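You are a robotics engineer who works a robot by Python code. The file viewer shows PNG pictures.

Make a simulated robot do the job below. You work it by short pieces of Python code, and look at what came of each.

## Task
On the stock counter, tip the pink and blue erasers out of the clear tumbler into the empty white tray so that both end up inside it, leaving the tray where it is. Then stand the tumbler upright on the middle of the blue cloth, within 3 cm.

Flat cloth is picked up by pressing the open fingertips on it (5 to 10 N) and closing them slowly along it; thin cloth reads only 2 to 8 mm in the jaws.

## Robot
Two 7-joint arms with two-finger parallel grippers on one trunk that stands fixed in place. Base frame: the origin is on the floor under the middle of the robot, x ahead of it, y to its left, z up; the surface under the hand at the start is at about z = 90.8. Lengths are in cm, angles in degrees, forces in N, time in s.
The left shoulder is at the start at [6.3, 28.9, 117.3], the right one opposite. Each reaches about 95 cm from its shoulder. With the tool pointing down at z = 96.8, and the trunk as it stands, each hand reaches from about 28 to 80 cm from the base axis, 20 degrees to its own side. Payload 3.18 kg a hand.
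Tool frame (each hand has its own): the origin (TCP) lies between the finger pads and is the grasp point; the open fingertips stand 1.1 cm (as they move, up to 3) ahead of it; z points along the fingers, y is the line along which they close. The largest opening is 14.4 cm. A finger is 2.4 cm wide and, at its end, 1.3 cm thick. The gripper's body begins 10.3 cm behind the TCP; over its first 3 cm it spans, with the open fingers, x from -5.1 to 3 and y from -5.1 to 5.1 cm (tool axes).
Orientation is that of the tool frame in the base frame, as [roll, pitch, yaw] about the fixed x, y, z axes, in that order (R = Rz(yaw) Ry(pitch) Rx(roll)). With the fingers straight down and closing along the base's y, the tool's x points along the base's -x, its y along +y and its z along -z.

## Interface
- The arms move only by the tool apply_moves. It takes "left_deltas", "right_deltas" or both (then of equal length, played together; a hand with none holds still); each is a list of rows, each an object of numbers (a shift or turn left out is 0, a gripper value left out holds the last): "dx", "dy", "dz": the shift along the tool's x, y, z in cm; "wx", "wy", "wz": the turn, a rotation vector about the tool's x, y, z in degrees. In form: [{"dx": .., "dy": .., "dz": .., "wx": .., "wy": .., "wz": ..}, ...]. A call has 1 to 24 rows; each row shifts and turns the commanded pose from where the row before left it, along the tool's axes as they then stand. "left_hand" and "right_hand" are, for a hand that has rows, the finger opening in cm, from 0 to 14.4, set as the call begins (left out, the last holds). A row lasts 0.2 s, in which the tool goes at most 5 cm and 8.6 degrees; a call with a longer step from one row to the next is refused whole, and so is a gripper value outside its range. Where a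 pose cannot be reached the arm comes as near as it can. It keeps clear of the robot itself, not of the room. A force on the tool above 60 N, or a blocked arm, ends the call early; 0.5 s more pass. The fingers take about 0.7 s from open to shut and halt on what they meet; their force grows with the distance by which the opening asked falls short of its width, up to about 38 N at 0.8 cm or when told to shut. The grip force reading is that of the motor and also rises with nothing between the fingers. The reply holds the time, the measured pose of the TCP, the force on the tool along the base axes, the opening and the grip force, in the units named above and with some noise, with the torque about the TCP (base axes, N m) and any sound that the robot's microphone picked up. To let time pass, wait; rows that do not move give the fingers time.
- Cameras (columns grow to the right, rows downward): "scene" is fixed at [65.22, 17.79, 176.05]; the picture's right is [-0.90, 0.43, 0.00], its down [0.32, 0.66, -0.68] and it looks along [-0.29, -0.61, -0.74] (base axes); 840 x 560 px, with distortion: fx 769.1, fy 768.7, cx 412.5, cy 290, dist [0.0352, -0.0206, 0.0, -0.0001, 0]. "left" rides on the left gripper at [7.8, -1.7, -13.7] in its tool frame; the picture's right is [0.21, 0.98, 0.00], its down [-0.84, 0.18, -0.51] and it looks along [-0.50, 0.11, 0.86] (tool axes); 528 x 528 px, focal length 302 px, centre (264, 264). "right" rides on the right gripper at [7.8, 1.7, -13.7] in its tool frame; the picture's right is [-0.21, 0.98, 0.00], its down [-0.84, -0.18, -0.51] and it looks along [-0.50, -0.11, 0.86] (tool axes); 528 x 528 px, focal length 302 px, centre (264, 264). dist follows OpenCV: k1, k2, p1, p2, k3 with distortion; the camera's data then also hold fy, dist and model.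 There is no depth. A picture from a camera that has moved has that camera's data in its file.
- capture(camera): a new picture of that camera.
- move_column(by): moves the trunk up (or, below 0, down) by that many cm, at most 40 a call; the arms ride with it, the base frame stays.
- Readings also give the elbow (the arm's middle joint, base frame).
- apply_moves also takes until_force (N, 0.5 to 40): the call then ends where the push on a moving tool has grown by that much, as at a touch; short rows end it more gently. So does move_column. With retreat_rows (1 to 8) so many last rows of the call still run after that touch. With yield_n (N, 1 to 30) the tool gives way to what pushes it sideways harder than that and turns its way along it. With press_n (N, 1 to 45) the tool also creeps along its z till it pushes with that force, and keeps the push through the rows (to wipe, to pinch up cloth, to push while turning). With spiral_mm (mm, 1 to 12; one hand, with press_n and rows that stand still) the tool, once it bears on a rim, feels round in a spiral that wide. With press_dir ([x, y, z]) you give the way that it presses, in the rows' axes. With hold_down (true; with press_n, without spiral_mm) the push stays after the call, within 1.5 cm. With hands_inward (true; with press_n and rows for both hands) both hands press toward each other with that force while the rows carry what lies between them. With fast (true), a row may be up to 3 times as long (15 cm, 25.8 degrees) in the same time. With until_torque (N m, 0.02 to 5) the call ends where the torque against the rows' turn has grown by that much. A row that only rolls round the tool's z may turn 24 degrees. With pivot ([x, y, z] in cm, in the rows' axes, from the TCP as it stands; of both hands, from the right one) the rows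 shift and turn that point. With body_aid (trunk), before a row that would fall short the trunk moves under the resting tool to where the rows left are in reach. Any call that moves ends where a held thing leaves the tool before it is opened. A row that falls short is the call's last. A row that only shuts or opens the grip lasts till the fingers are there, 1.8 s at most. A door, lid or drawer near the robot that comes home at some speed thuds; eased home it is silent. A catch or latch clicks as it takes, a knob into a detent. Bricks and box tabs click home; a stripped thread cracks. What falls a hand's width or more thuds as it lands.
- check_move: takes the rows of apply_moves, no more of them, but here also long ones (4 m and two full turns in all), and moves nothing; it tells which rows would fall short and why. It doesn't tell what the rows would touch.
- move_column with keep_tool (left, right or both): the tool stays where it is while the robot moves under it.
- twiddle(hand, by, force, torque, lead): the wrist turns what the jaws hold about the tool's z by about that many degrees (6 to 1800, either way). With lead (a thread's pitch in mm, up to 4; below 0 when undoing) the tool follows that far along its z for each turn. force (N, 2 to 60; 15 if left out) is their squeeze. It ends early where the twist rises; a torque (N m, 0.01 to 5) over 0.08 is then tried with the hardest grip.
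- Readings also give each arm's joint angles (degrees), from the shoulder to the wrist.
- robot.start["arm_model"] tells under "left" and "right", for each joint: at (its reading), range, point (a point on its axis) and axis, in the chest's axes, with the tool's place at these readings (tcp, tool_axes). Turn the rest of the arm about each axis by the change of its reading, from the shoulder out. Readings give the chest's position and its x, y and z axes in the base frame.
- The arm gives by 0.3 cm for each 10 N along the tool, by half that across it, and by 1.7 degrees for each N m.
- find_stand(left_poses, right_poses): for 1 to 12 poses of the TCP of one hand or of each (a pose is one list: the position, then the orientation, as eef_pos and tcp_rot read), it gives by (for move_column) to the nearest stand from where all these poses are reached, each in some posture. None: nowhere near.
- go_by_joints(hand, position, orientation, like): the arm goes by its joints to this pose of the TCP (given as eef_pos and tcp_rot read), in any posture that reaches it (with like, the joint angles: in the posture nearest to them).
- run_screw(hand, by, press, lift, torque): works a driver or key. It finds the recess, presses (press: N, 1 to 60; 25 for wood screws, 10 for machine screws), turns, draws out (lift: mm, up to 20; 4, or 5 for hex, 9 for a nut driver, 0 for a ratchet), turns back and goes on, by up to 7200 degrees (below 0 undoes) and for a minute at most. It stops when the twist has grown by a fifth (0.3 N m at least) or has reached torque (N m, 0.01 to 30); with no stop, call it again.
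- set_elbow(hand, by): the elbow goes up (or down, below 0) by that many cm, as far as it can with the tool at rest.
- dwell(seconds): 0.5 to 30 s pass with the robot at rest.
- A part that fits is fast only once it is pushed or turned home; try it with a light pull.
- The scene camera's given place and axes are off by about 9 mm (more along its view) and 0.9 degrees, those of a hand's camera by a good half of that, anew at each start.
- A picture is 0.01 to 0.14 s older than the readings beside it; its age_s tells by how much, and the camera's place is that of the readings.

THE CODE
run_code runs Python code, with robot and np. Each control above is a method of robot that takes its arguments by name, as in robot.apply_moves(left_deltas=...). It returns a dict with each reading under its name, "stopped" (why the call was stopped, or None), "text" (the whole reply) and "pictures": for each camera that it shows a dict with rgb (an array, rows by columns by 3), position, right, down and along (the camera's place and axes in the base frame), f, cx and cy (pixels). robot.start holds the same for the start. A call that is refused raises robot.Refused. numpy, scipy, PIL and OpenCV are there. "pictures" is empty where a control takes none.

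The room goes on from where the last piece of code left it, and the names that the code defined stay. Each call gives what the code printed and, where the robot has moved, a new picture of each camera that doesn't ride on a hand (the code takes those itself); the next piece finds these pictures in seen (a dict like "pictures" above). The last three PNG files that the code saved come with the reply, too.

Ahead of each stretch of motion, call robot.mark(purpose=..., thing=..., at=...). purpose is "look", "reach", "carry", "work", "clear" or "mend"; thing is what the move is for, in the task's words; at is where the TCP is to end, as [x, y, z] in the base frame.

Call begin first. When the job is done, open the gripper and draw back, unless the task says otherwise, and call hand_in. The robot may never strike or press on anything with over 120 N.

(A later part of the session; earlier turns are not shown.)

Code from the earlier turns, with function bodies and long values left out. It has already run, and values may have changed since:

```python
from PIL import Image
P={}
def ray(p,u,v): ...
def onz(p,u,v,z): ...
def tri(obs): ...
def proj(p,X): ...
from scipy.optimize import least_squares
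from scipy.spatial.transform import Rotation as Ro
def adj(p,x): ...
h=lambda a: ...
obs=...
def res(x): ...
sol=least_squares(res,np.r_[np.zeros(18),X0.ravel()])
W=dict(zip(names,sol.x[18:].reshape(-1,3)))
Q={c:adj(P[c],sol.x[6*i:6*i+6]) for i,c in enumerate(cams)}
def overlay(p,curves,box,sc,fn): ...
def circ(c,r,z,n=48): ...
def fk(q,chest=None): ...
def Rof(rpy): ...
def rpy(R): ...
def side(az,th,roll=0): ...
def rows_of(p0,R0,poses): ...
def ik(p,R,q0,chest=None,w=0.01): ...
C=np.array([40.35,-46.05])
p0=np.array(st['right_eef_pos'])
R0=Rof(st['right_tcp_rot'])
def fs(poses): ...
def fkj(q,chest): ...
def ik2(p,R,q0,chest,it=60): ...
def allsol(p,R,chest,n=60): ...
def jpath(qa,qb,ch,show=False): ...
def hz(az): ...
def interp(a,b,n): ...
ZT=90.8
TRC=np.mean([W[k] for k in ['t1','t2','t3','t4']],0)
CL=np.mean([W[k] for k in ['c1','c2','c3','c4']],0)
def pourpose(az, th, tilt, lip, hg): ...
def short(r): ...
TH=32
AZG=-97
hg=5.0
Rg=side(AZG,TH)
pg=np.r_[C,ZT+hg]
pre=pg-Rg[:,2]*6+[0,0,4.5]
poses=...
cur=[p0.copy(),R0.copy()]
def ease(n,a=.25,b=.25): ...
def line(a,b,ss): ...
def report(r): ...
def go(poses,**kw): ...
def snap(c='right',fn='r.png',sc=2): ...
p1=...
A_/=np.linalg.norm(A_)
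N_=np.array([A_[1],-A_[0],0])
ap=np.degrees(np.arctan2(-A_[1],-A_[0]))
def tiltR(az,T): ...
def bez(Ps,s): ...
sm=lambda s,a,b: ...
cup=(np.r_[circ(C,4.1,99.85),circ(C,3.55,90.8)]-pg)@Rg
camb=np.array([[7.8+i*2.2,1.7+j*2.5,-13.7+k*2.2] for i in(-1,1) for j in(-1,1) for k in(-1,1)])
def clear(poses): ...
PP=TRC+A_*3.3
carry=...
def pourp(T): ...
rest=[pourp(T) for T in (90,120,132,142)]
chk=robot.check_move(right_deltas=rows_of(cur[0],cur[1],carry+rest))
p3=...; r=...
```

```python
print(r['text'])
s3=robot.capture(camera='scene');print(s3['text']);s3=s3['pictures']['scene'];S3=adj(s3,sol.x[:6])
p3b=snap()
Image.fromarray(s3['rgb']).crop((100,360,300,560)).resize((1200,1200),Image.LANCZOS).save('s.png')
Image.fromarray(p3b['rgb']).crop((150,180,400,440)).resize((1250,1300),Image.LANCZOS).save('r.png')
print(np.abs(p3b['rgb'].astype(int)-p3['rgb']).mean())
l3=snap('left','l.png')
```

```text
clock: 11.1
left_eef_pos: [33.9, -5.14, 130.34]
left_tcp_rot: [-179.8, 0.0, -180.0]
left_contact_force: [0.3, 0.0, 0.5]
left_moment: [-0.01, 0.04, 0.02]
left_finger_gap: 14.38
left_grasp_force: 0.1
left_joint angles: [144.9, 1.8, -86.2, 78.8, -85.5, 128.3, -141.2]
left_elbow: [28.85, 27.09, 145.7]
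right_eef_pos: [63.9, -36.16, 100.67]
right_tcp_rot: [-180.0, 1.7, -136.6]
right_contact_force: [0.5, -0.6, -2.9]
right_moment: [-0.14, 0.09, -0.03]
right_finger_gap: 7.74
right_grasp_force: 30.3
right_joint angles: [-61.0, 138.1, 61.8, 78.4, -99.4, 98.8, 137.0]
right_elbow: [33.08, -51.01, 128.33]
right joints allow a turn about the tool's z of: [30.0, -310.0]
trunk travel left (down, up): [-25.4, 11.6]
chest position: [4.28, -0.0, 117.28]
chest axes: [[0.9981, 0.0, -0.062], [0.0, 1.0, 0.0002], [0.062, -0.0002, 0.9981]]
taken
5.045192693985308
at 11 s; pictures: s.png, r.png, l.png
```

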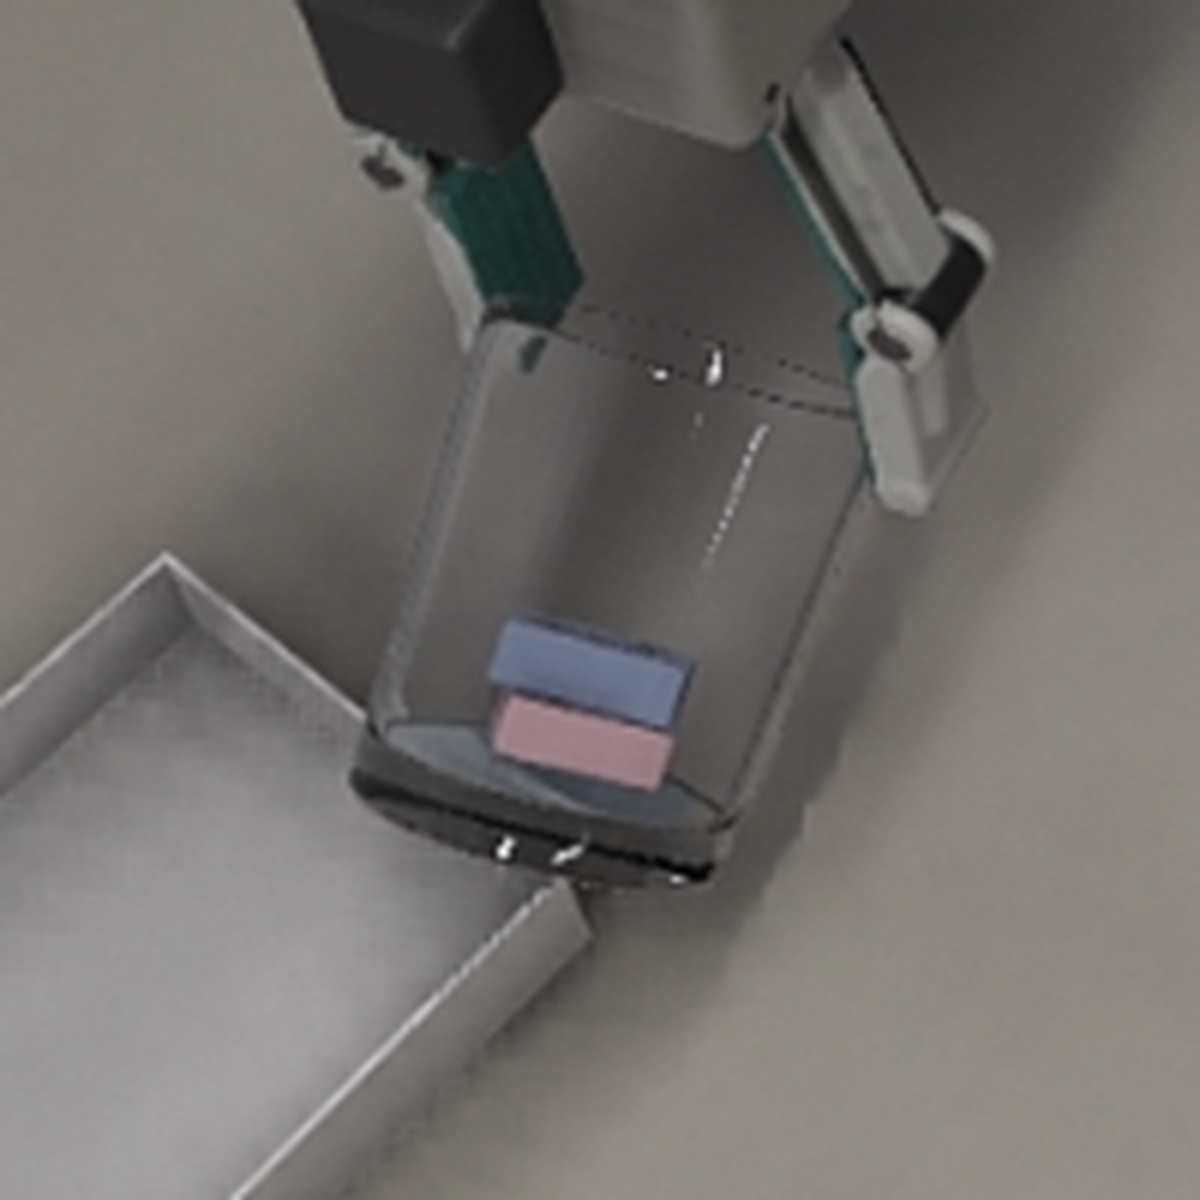

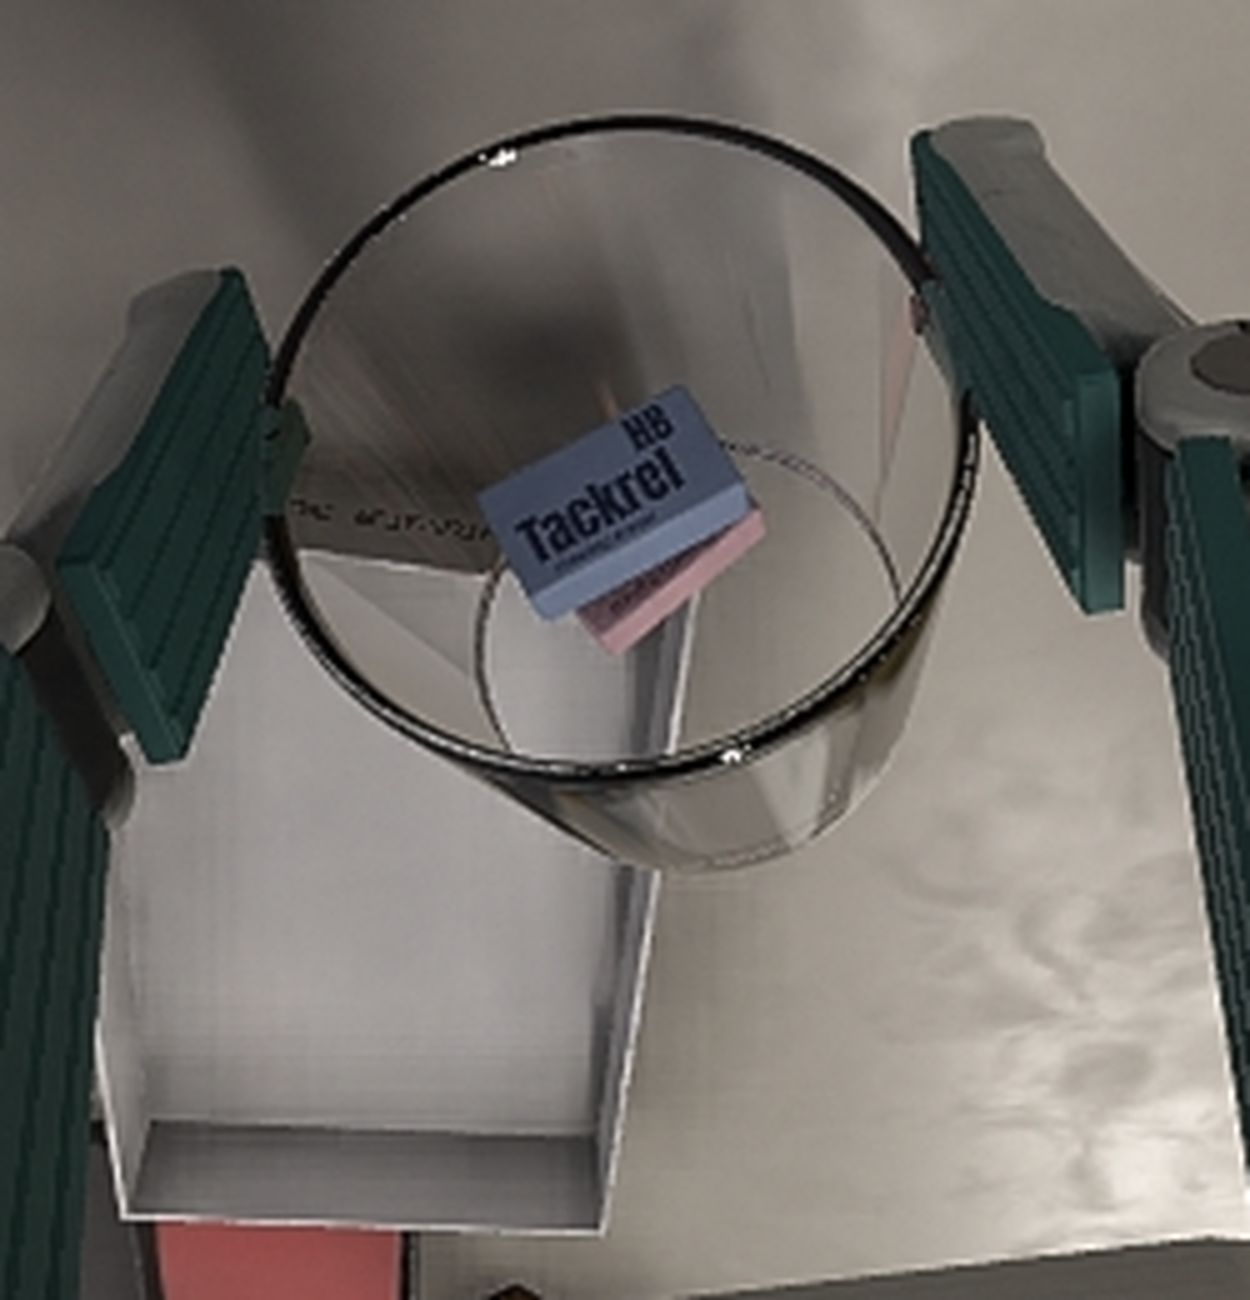

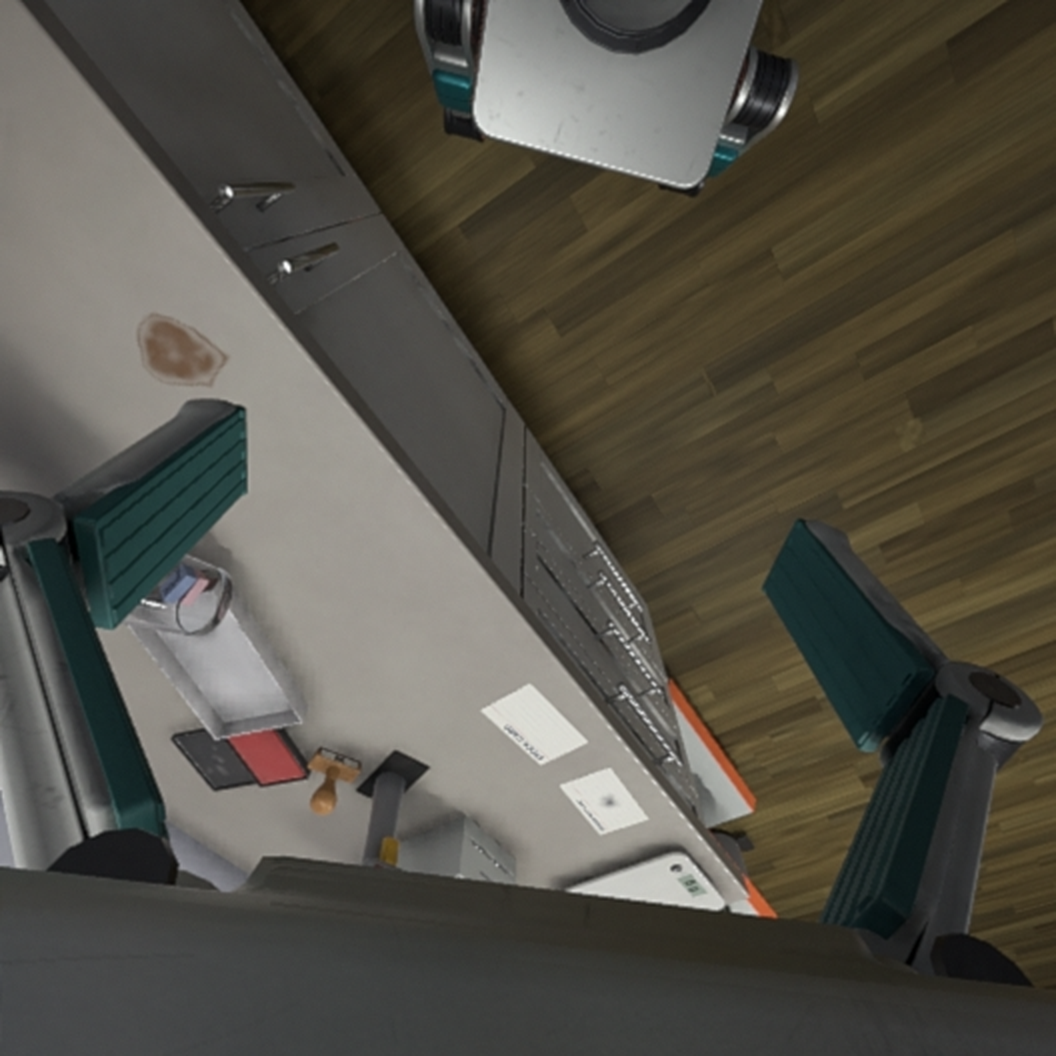

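```python
pm=np.array(r['right_eef_pos']);Rm=Rof(r['right_tcp_rot'])
rimpx=np.array([(640,120),(500,155),(400,215),(315,310),(278,385),(285,580),(335,660),(440,735),(580,772),(735,755),(850,685),(935,570),(968,440),(915,260),(860,200),(760,142)])/5+[150,180]
def fitrim(p,px,c0,u0,rad=3.95,extra=None):
    def f(x):
        c=x[:3];u=Ro.from_rotvec([x[3],x[4],0]).as_matrix()@u0;out=[]
        for q in px:
            o,d=ray(p,*q);X=o+d*((c-o)@u)/(d@u);out.append((np.linalg.norm(X-c)-rad)/.04)
        if extra: out+=extra(c,u)
        return out
    s=least_squares(f,np.r_[c0,0,0]);return s.x[:3],Ro.from_rotvec([s.x[3],s.x[4],0]).as_matrix()@u0,s.cost
u0=(Rm@Rg.T)[:,2]
c_,u_,cost=fitrim(p3b,rimpx,pm,u0)
print(c_,np.round(u_,3).tolist(),cost,'tilt',np.degrees(np.arccos(u_[2])),'rim centre in tool',Rm.T@(c_-pm),'axis in tool',np.round(Rm.T@u_,3).tolist())
def ring(c,u,rad,n=48):
    e1=np.cross(u,[1,0,0.01]);e1/=np.linalg.norm(e1);e2=np.cross(u,e1);t=np.linspace(0,2*np.pi,n,endpoint=False)
    return c+rad*(np.outer(np.cos(t),e1)+np.outer(np.sin(t),e2))
cs=[ring(c_,u_,4.0),ring(c_-u_*9.05,u_,3.5)]
print('lowest',cs[1][cs[1][:,2].argmin()])
overlay(S3,cs,(130,380,280,530),7,'s.png');overlay(p3b,cs,(180,180,380,380),5,'r.png')
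L3=adj(l3,sol.x[12:18])
print('tray t1',onz(S3,100+167/6,360+553/6,93.3),'t2',onz(S3,100+565/6,360+880/6,93.3),'t2 bottom',onz(S3,100+590/6,360+937/6,90.8))
print('t3',onz(p3b,150+605/5,180+1232/5,93.3),onz(L3,*h((303,721)),93.3),'t4',onz(p3b,150+122/5,180+1220/5,93.3),onz(L3,*h((216,738)),93.3))
im=Image.new('RGB',(1500,1600))
im.paste(Image.fromarray(P['left']['rgb']).crop((65,325,215,405)).resize((1500,800),Image.LANCZOS),(0,0))
im.paste(Image.fromarray(l3['rgb']).crop((65,335,215,415)).resize((1500,800),Image.LANCZOS),(0,800));im.save('l.png')
```

```text
[ 64.4 -35.4  99.7] [-0.607, -0.584, 0.538] 6.711356416349332 tilt 57.42913149287729 rim centre in tool [-0.9  0.3  1. ] axis in tool [0.826, -0.007, -0.563]
lowest [ 68.5 -31.4  91.9]
tray t1 [ 74.9 -40.4  93.3] t2 [ 69.6 -29.9  93.3] t2 bottom [ 69.6 -30.   90.8]
t3 [ 87.8 -20.6  93.3] [ 87.5 -21.   93.3] t4 [ 93.3 -31.   93.3] [ 92.8 -31.4  93.3]
at 11 s; pictures: s.png, r.png, l.png
```

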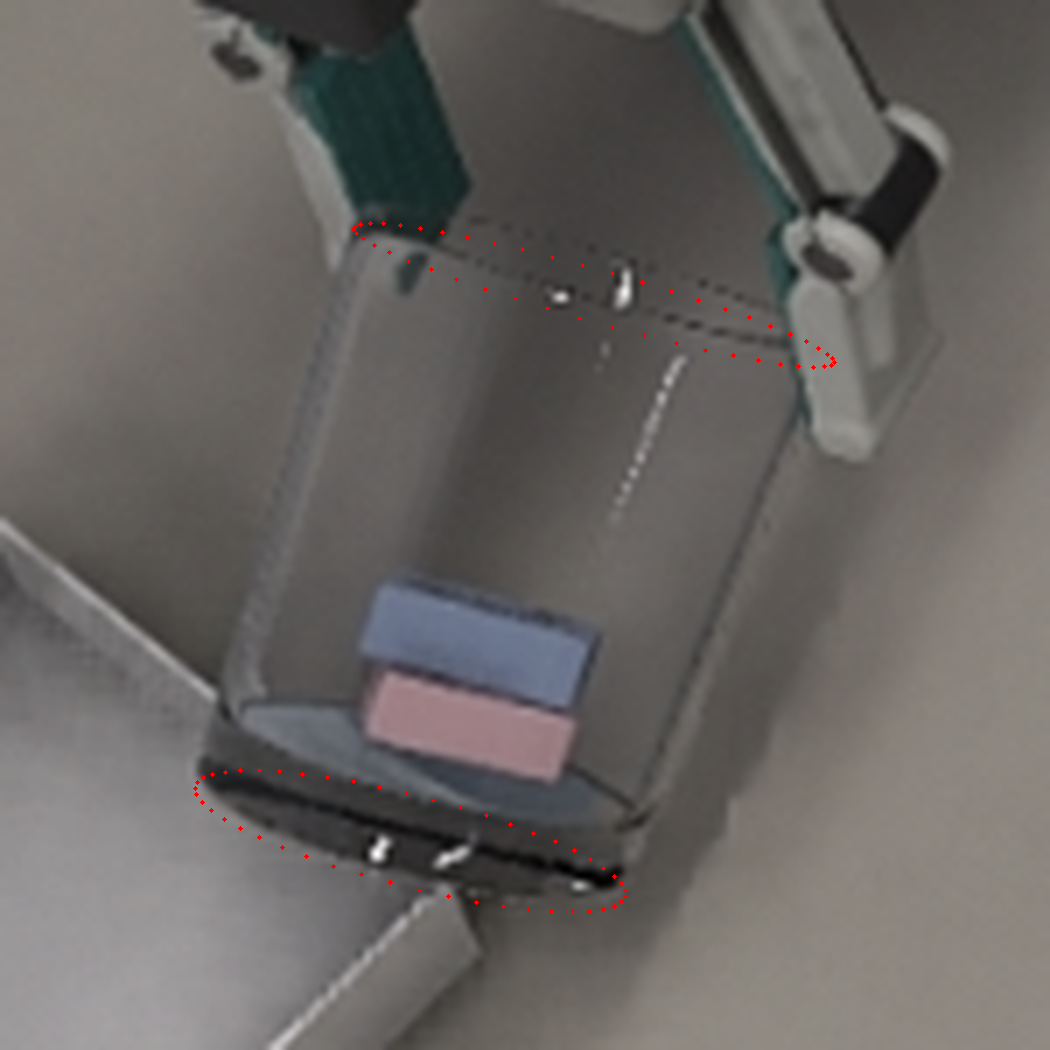

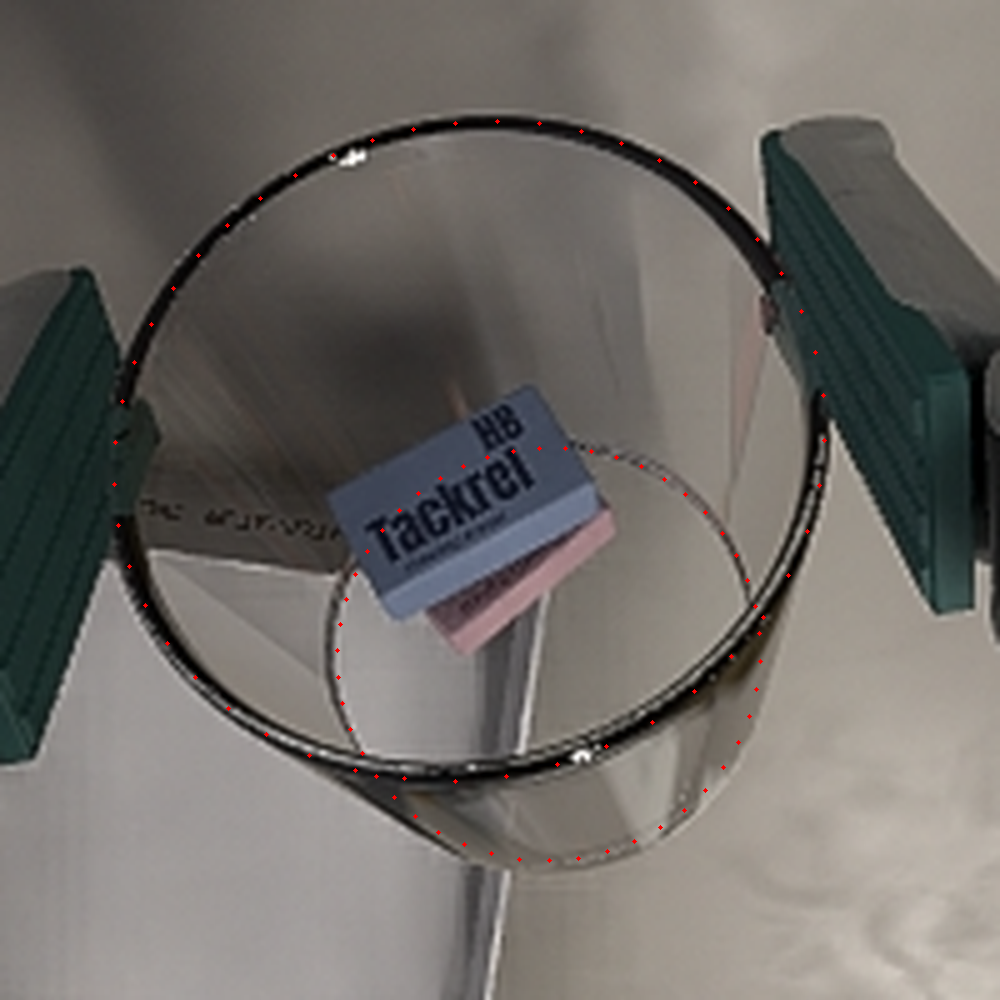

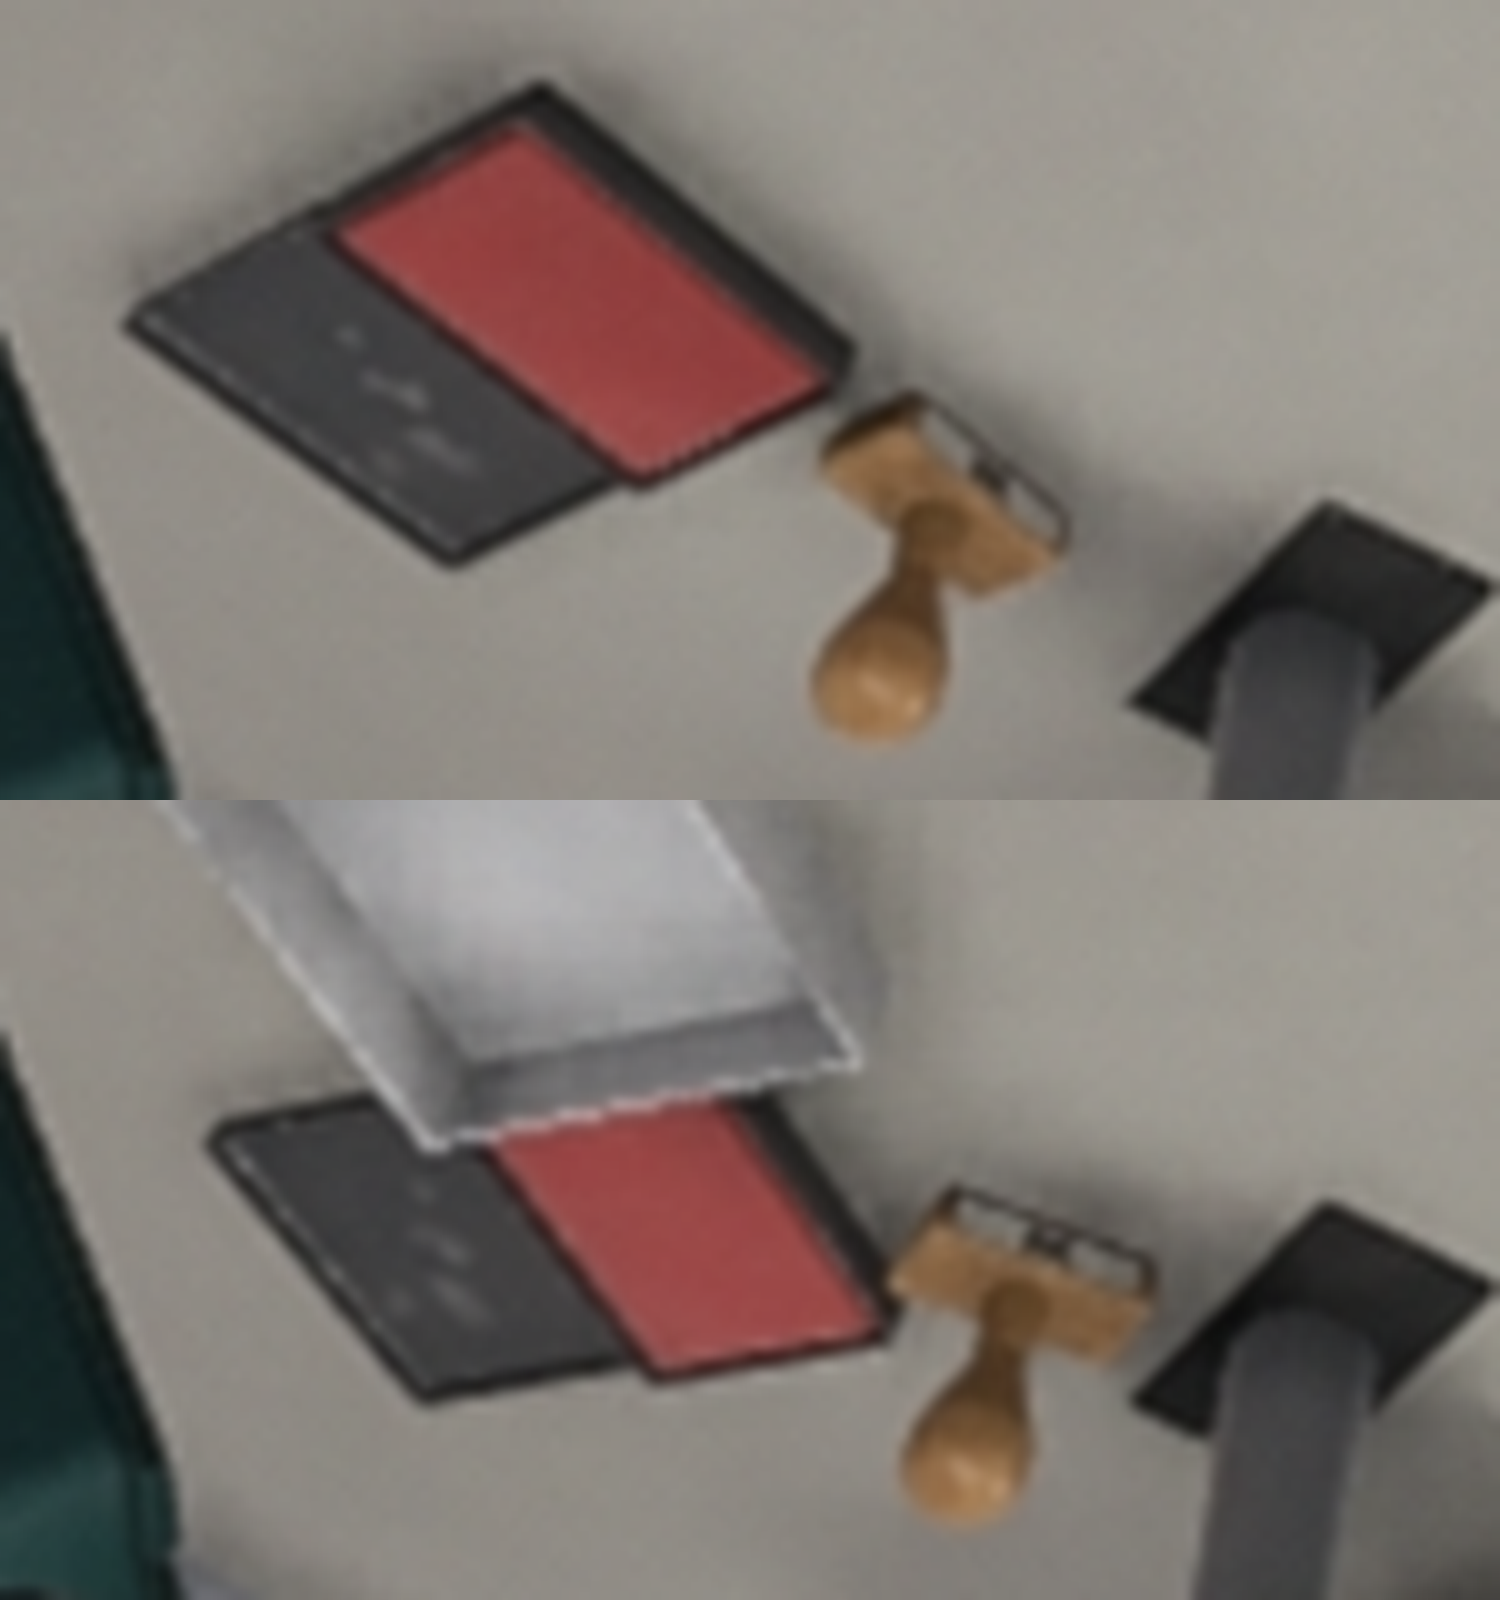

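```python
ct=Rm.T@(c_-pm);ut=Rm.T@u_;ct[1]=0;ut[1]=0;ut/=np.linalg.norm(ut)
cupT=np.r_[ring(ct,ut,4.05),ring(ct-ut*9.05,ut,3.5)]
th2=np.degrees(np.arcsin(-ut[2]));print(th2)
C2=np.array([41.5,-45.5])
Rend=tiltR(AZG,th2-TH);pend=np.r_[C2,0]-Rend@ct
low0=(cupT@cur[1].T+cur[0])[:,2].min();print(low0)
back=[]
for s in ease(22,.2,.2):
    R=tiltR(ap+(AZG-ap)*sm(s,.1,1),60+(th2-TH-60)*(1-(1-min(1,s/.8))**1.5))
    p=cur[0]+(pend-cur[0])*s
    p[2]=low0+(91.7-low0)*s-(cupT@R.T)[:,2].min();back.append((p,R))
for p,R in back[::2]: print(p,'foot',p+R@(ct-ut*9.05))
rw=rows_of(cur[0],cur[1],back);print(max(np.linalg.norm([w['wx'],w['wy'],w['wz']]) for w in rw))
chk=robot.check_move(right_deltas=rw);print(chk['text'])
if 'every row' in chk['text']:
    robot.mark(purpose='mend',thing='clear tumbler',at=[float(v) for v in back[-1][0]-[0,0,.9]])
    r=go(back);p4=snap()
```

```text
34.27177213849313
91.97586583755124
[ 63.8 -36.1 100.8] foot [ 70.  -30.3  94.9]
[ 62.7 -36.6 101.4] foot [ 68.4 -31.2  94.7]
[ 60.4 -37.5 102.2] foot [ 65.1 -33.   94.2]
[ 57.8 -38.6 102.7] foot [ 61.3 -34.9  93.7]
[ 55.3 -39.6 102.9] foot [ 57.4 -36.8  93.1]
[ 52.8 -40.6 102.7] foot [ 53.8 -38.8  92.6]
[ 50.2 -41.7 102.5] foot [ 50.5 -40.9  92.2]
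[ 47.7 -42.7 102.2] foot [ 47.7 -42.7  91.9]
[ 45.1 -43.7 102.1] foot [ 45.1 -44.   91.7]
[ 42.8 -44.7 102. ] foot [ 42.8 -45.   91.7]
[ 41.7 -45.1 102. ] foot [ 41.6 -45.4  91.7]
5.632229679291653
every row is in reach
stopped None t 16.0
  right_eef_pos [41.5, -45.06, 102.16]
  right_tcp_rot [-179.4, -55.7, -98.0]
  right_contact_force [0.0, -0.4, -2.7]
  right_moment [-0.02, 0.01, 0.0]
  right_finger_gap 7.74
  right_grasp_force 29.9
  right_joint angles [-46.5, 142.8, 39.2, 124.5, -141.2, 140.5, 113.2]
  right_elbow [30.9, -49.21, 134.8]
  chest position [4.29, -0.07, 117.49]
  cmd-meas [0.04, -0.13, -0.15] [0.  0.3 0.5]
at 16 s; pictures: scene, r.png
```

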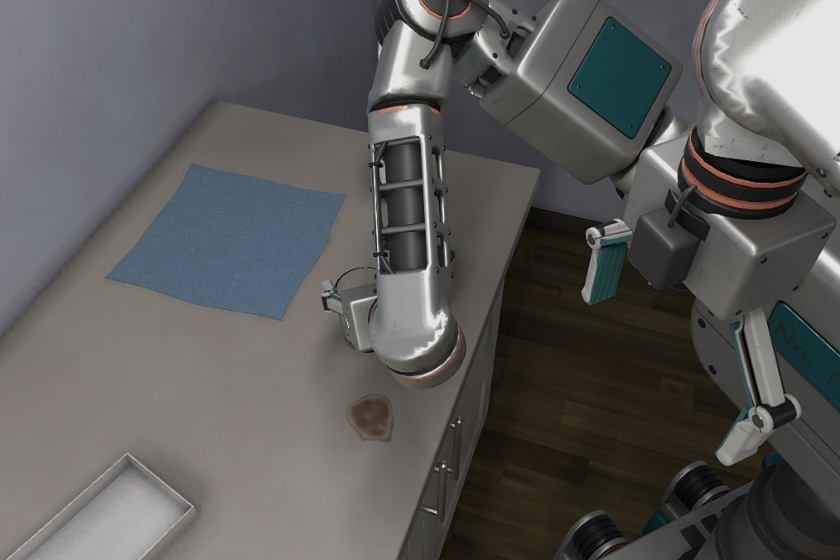

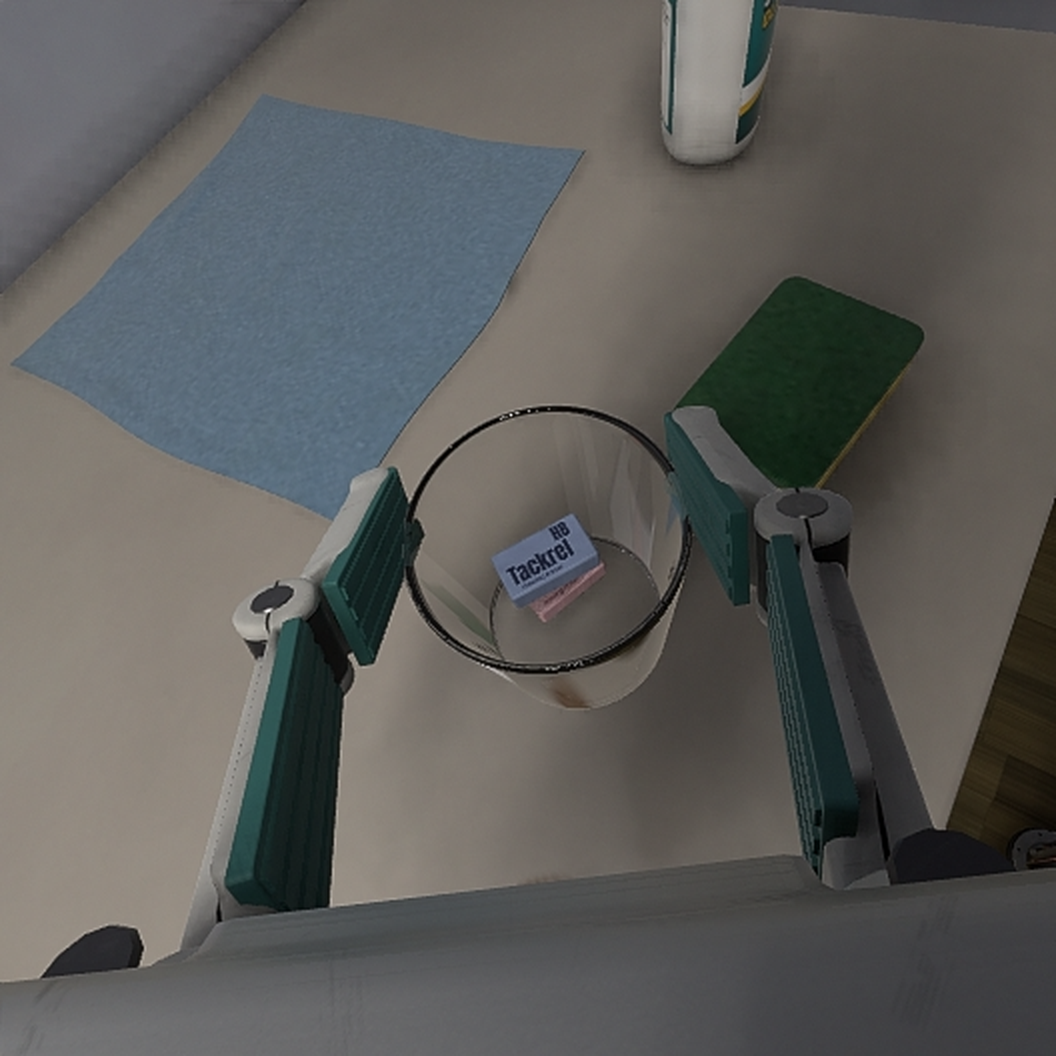

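```python
r=go([(cur[0]-[0,0,.2*k],cur[1]) for k in range(1,11)],until_force=2.5)
print(r['text'][:300])
p5=snap()
l5=snap('left','l.png');L5=adj(l5,sol.x[12:18])
# ink pad and stamp, before and after
o=lambda u,v:(65+u/10,325+v/10);n=lambda u,v:(65+u/10,335+(v-800)/10)
for nm,a,b,z in [('lid near',(125,325),(207,1143),91.3),('lid far',(452,570),(424,1406),91.3),('pad far hinge',(638,492),(652,1388),92.1),('pad far front',(838,392),(888,1342),92.1),('knob',(878,675),(968,1460),97.3),('st1',(822,462),(888,1282),92.6),('st2',(975,598),(1110,1364),92.6),('st3',(1062,555),(1152,1300),92.6)]:
    A=onz(Q['left'],*o(*a),z);B=onz(L3,*n(*b),z);print(nm,A,B,B-A)
print('knob tri',tri([(Q['left'],*o(878,675)),(Q['right'],*h((873,772)))]))
for a in [(1328,500),(1495,588),(1128,703)]: print('post foot',onz(Q['left'],*o(*a),91.2))
```

```text
stopped stopped in row 8 (right hand): the force on the tool changed by as much as was asked; the commanded pose now lies on the row's line, as far along as the tool got t 18.1
  right_eef_pos [41.52, -45.05, 101.06]
  right_tcp_rot [-179.5, -55.7, -97.8]
  right_contact_force [0.2, 0.5, -3.2]
  right_moment [0.01, -0.01, 0.01]
  right_finger_gap 7.74
  right_grasp_force 30.8
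  right_joint angles [-48.3, 142.8, 39.3, 124.4, -141.6, 139.7, 114.8]
  right_elbow [31.33, -49.56, 134.1]
  chest position [4.29, -0.06, 117.49]
  cmd-meas [0.0, 0.0, 0.0] [0. 0. 0.]
clock: 18.1
left_eef_pos: [33.88, -5.1, 130.34]
left_tcp_rot: [-179.8, 0.0, -180.0]
left_contact_force: [-0.7, 0.3, 0.2]
left_moment: [-0.05, -0.04, -0.01]
left_finger_gap: 14.38
left_grasp_force: 0.0
left_joint angles: [144.5, 1.9, -86.2, 79.1, -85.4, 128.0, -140.9]
left_elbow: [28.75, 26.84, 145.8
lid near [ 92.8 -39.5  91.3] [ 96.8 -37.9  91.3] [4.  1.6 0. ]
lid far [100.5 -32.   91.3] [106.4 -33.   91.3] [ 5.9 -1.   0. ]
pad far hinge [ 95.3 -26.8  92.1] [103.1 -26.6  92.1] [7.9 0.3 0. ]
pad far front [ 90.5 -22.   92.1] [ 99.9 -20.5  92.1] [9.4 1.5 0. ]
knob [ 93.8 -19.3  97.3] [ 96.6 -17.   97.3] [2.8 2.2 0. ]
st1 [ 92.5 -22.1  92.6] [ 96.8 -20.4  92.6] [4.3 1.7 0. ]
st2 [ 96.9 -18.2  92.6] [ 98.8 -14.6  92.6] [1.9 3.6 0. ]
st3 [ 94.8 -16.1  92.6] [ 96.  -13.7  92.6] [1.3 2.4 0. ]
knob tri (array([ 93.7, -19.3,  97.3]), [np.float64(0.05360433980867331), np.float64(0.05360433980868014)])
post foot [93.  -9.7 91.2]
post foot [95.5 -5.  91.2]
post foot [102.4 -14.2  91.2]
at 18 s; pictures: scene, r.png, l.png
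```

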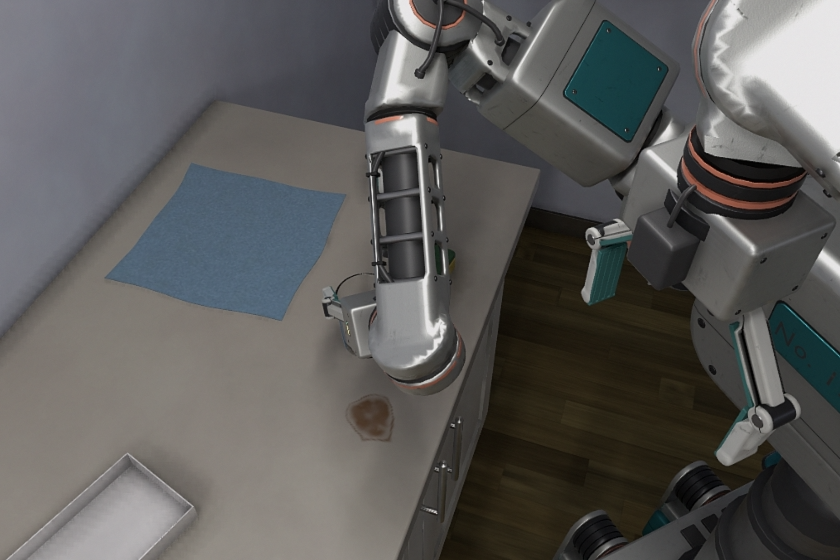

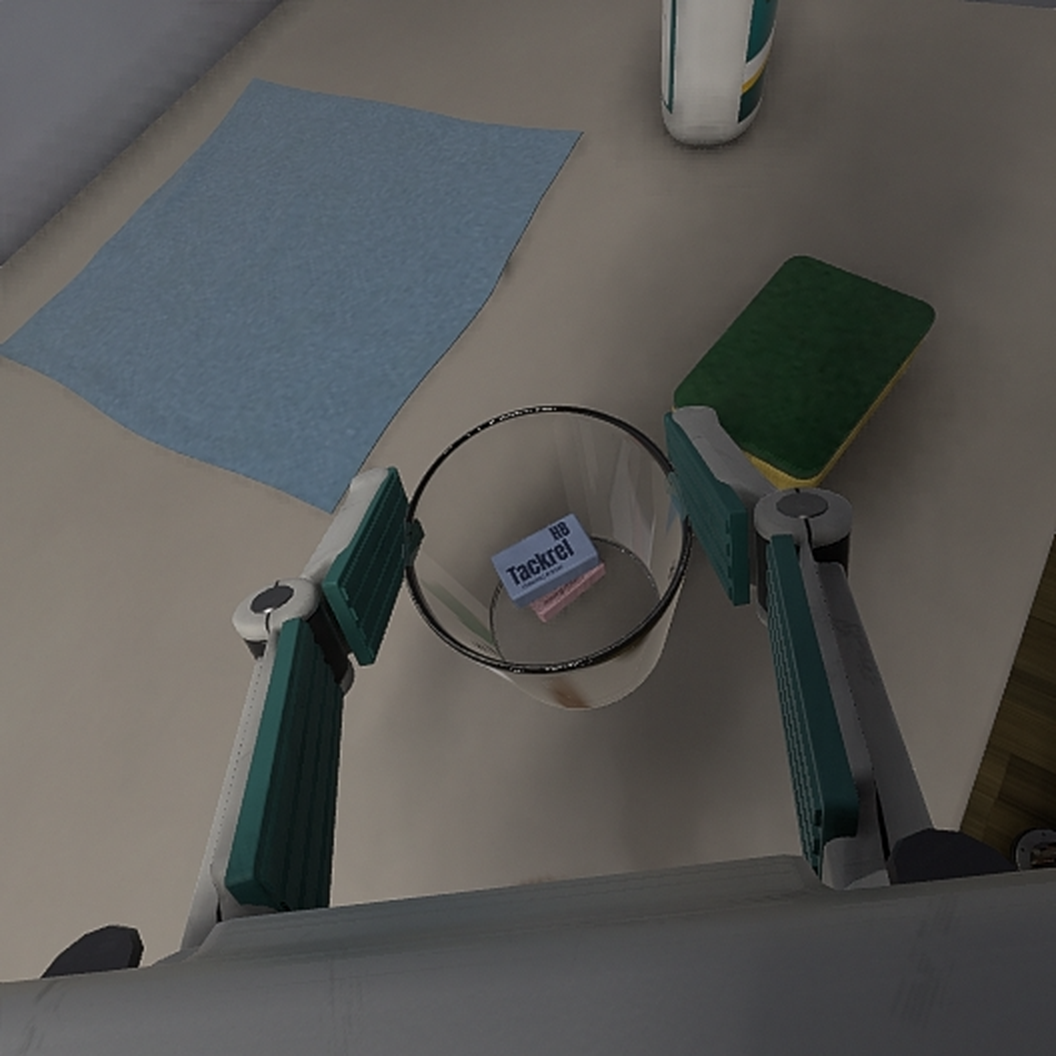

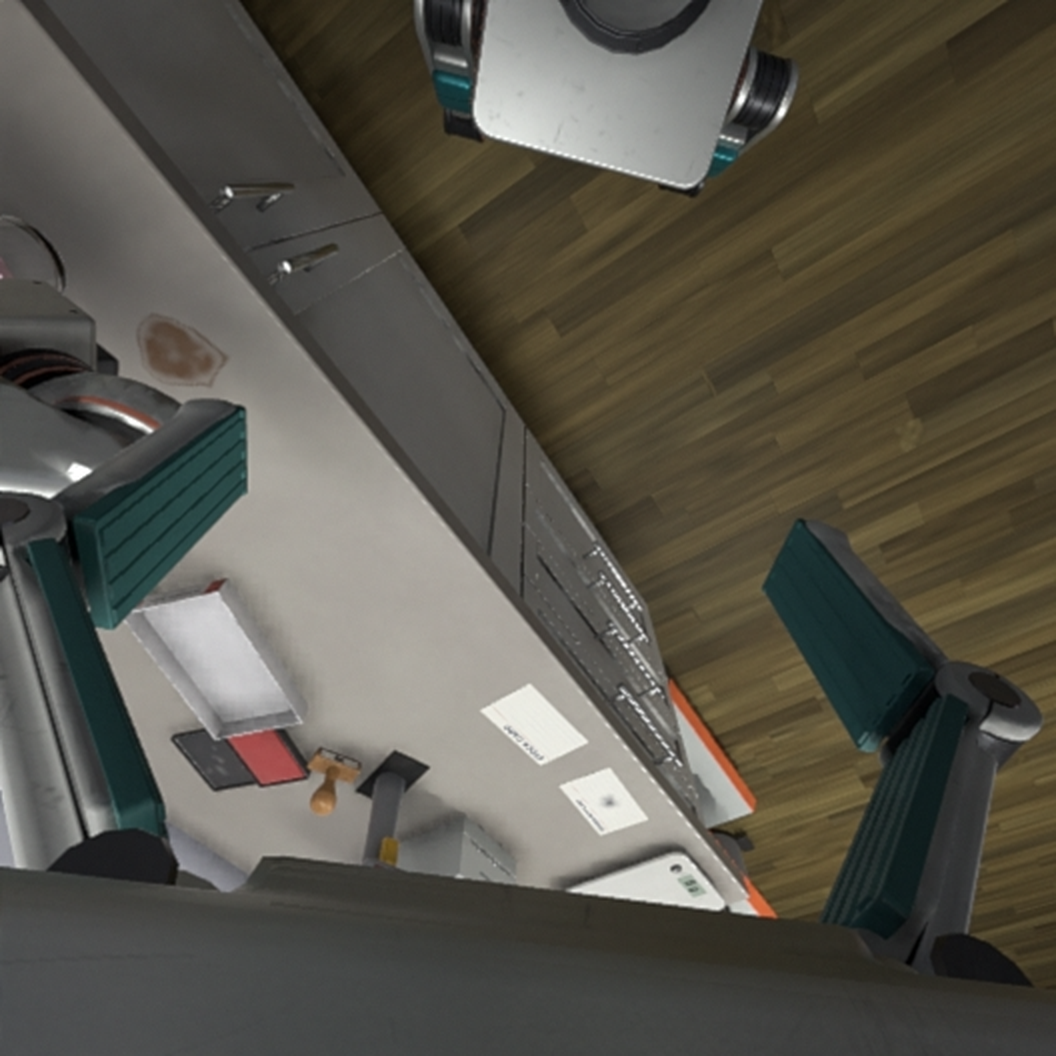

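```python
s5=adj(seen['scene'],sol.x[:6])
T1=onz(s5,100+167/6,360+553/6,93.3);T2=onz(s5,193,506.5,93.3);T3=np.array([87.65,-20.8,93.3]);T4=np.array([93.05,-31.2,93.3])
print(T1,T2,onz(L5,*h((217,591)),93.3))
B_=(T3+T4-T1-T2);B_/=np.linalg.norm(B_);azb=np.degrees(np.arctan2(B_[1],B_[0]));aza=ap+180;print(azb,aza)
def under(az,e): return tiltR(az-180,180-TH-e)   # fingers point toward az, e below level, camera on the near side
E1=72
gt=T2+B_*6.5;gt[2]=94.75;Rt1=under(azb,E1)
gt2=W['t2']+A_*6.5;gt2[2]=94.75;Rt2=under(aza,E1)
pre_t=gt+[0,0,4.5]
ss=ease(20,.2,.25);st0=(cur[0].copy(),cur[1].copy())
path=[(bez([st0[0],st0[0]+[0,1,9],pre_t+[-8,-3,9],pre_t],s),line(st0,(pre_t,Rt1),[np.clip((s-.08)/.92,0,1)])[0][1]) for s in ss]
rw=rows_of(cur[0],cur[1],path+[(gt,Rt1),(gt2,Rt2)]);print(max(np.linalg.norm([w['wx'],w['wy'],w['wz']]) for w in rw[:20]),max(np.linalg.norm([w['dx'],w['dy'],w['dz']]) for w in rw[:20]))
for p,R in path[:8]: print(p,min((p+R@[-1.2,y,2.3])[2] for y in(-5.5,5.5)))
chk=robot.check_move(right_deltas=rw);print(chk['text'])
for e in [35,45,60,75,90]:
    print(e,'pad',fs([(np.array([97,-33,94.]),under(0,e))]),'stamp',fs([(np.array([96.6,-17,97.3]),under(20,e)),(np.array([93.7,-19.3,97.3]),under(-9,e))]))
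```

```text
[ 74.9 -40.4  93.3] [ 69.7 -30.   93.3] [ 69.8 -30.2  93.3]
26.999516228446353 43.477066431821726
6.295670789367262 3.386336702344487
[ 41.5 -45.  101.3] 98.96120922357026
[ 41.6 -44.9 101.9] 99.58291767788532
[ 41.9 -44.6 102.9] 100.53579643111615
[ 42.7 -44.1 104. ] 101.45258640894717
[ 44.1 -43.2 105.1] 102.25712682800568
[ 46.  -42.1 105.9] 102.85890561133324
[ 48.2 -40.8 106.5] 103.26654442304871
[ 50.7 -39.4 106.9] 103.48803171870217
right hand would fall short: row 14, 15, 16, 17, 18, 19, 20, 21 (row 14: joint 1, 2 at its end (1 is at the shoulder); short by 1.3 cm and 2.0 degrees; another posture of the arm reaches the last pose; with body_aid the robot looks for a place from which the rows are in reach)
35 pad by: -20.0 stamp by: -20.0
45 pad by: -20.0 stamp by: -20.0
60 pad by: None stamp by: None
75 pad by: None stamp by: None
90 pad by: None stamp by: None
at 18 s; pictures: scene
```

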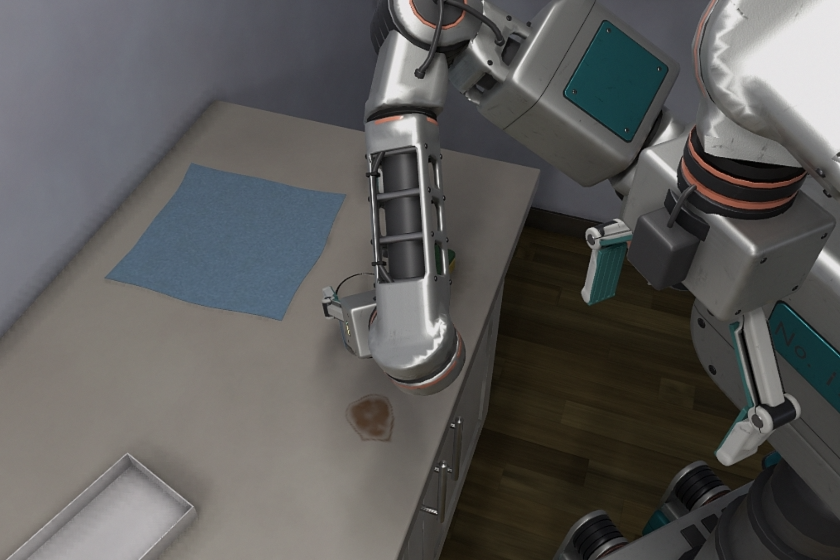

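```python
for px in [(527,227),(580,238)]:
    X=onz(Q['scene'],*px,0);print('wall foot',X,'x+y',X[0]+X[1])
b1=onz(p5,*h((703,146)),90.8);print('bottle front',b1)
Bo=np.array([23.8,-72.6])
for z in [90.8,100,105,110,115,120]: print(z,proj(Q['scene'],np.r_[Bo,z]))
im=Image.new('RGB',(1200,1200))
im.paste(Image.fromarray(P['scene']['rgb']).crop((340,20,440,220)).resize((600,1200),Image.LANCZOS),(0,0))
im.paste(Image.fromarray(s3['rgb']).crop((340,20,440,220)).resize((600,1200),Image.LANCZOS),(600,0));im.save('s.png')
for e in [20,25,30,35,40]:
    print(e,'pad',[fs([(np.array([x,-31,94.]),R)]) for x in (92,95) for R in (under(0,e),side(0,e))],'stamp',[fs([(np.array([96.6,-17,97.3])-R[:,2]*1.2,R)]) for R in (under(15,e),side(15,e))])
Image.fromarray(l5['rgb']).crop((150,355,290,465)).resize((1120,880),Image.LANCZOS).save('l.png')
```

```text
wall foot [ -50.7 -133.2    0. ] x+y -183.83391610200107
wall foot [ -63.5 -121.1    0. ] x+y -184.55984204595828
bottle front [ 26.3 -70.3  90.8]
90.8 [[397.7 189.3]]
100 [[396.9 145. ]]
105 [[396.4 118.8]]
110 [[395.9  90.8]]
115 [[395.3  60.9]]
120 [[394.7  28.9]]
20 pad ['by: -20.0', 'by: -20.0', 'by: -20.0', 'by: -20.0'] stamp ['by: -20.0', 'by: -20.0']
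25 pad ['by: -20.0', 'by: -20.0', 'by: -20.0', 'by: -20.0'] stamp ['by: -20.0', 'by: -20.0']
30 pad ['by: -20.0', 'by: -20.0', 'by: -20.0', 'by: -20.0'] stamp ['by: -20.0', 'by: -20.0']
35 pad ['by: -20.0', 'by: -20.0', 'by: -20.0', 'by: -20.0'] stamp ['by: -20.0', 'by: -20.0']
40 pad ['by: -20.0', 'by: -20.0', 'by: -20.0', 'by: -20.0'] stamp ['by: -20.0', 'by: -20.0']
at 18 s; pictures: scene, s.png, l.png
```

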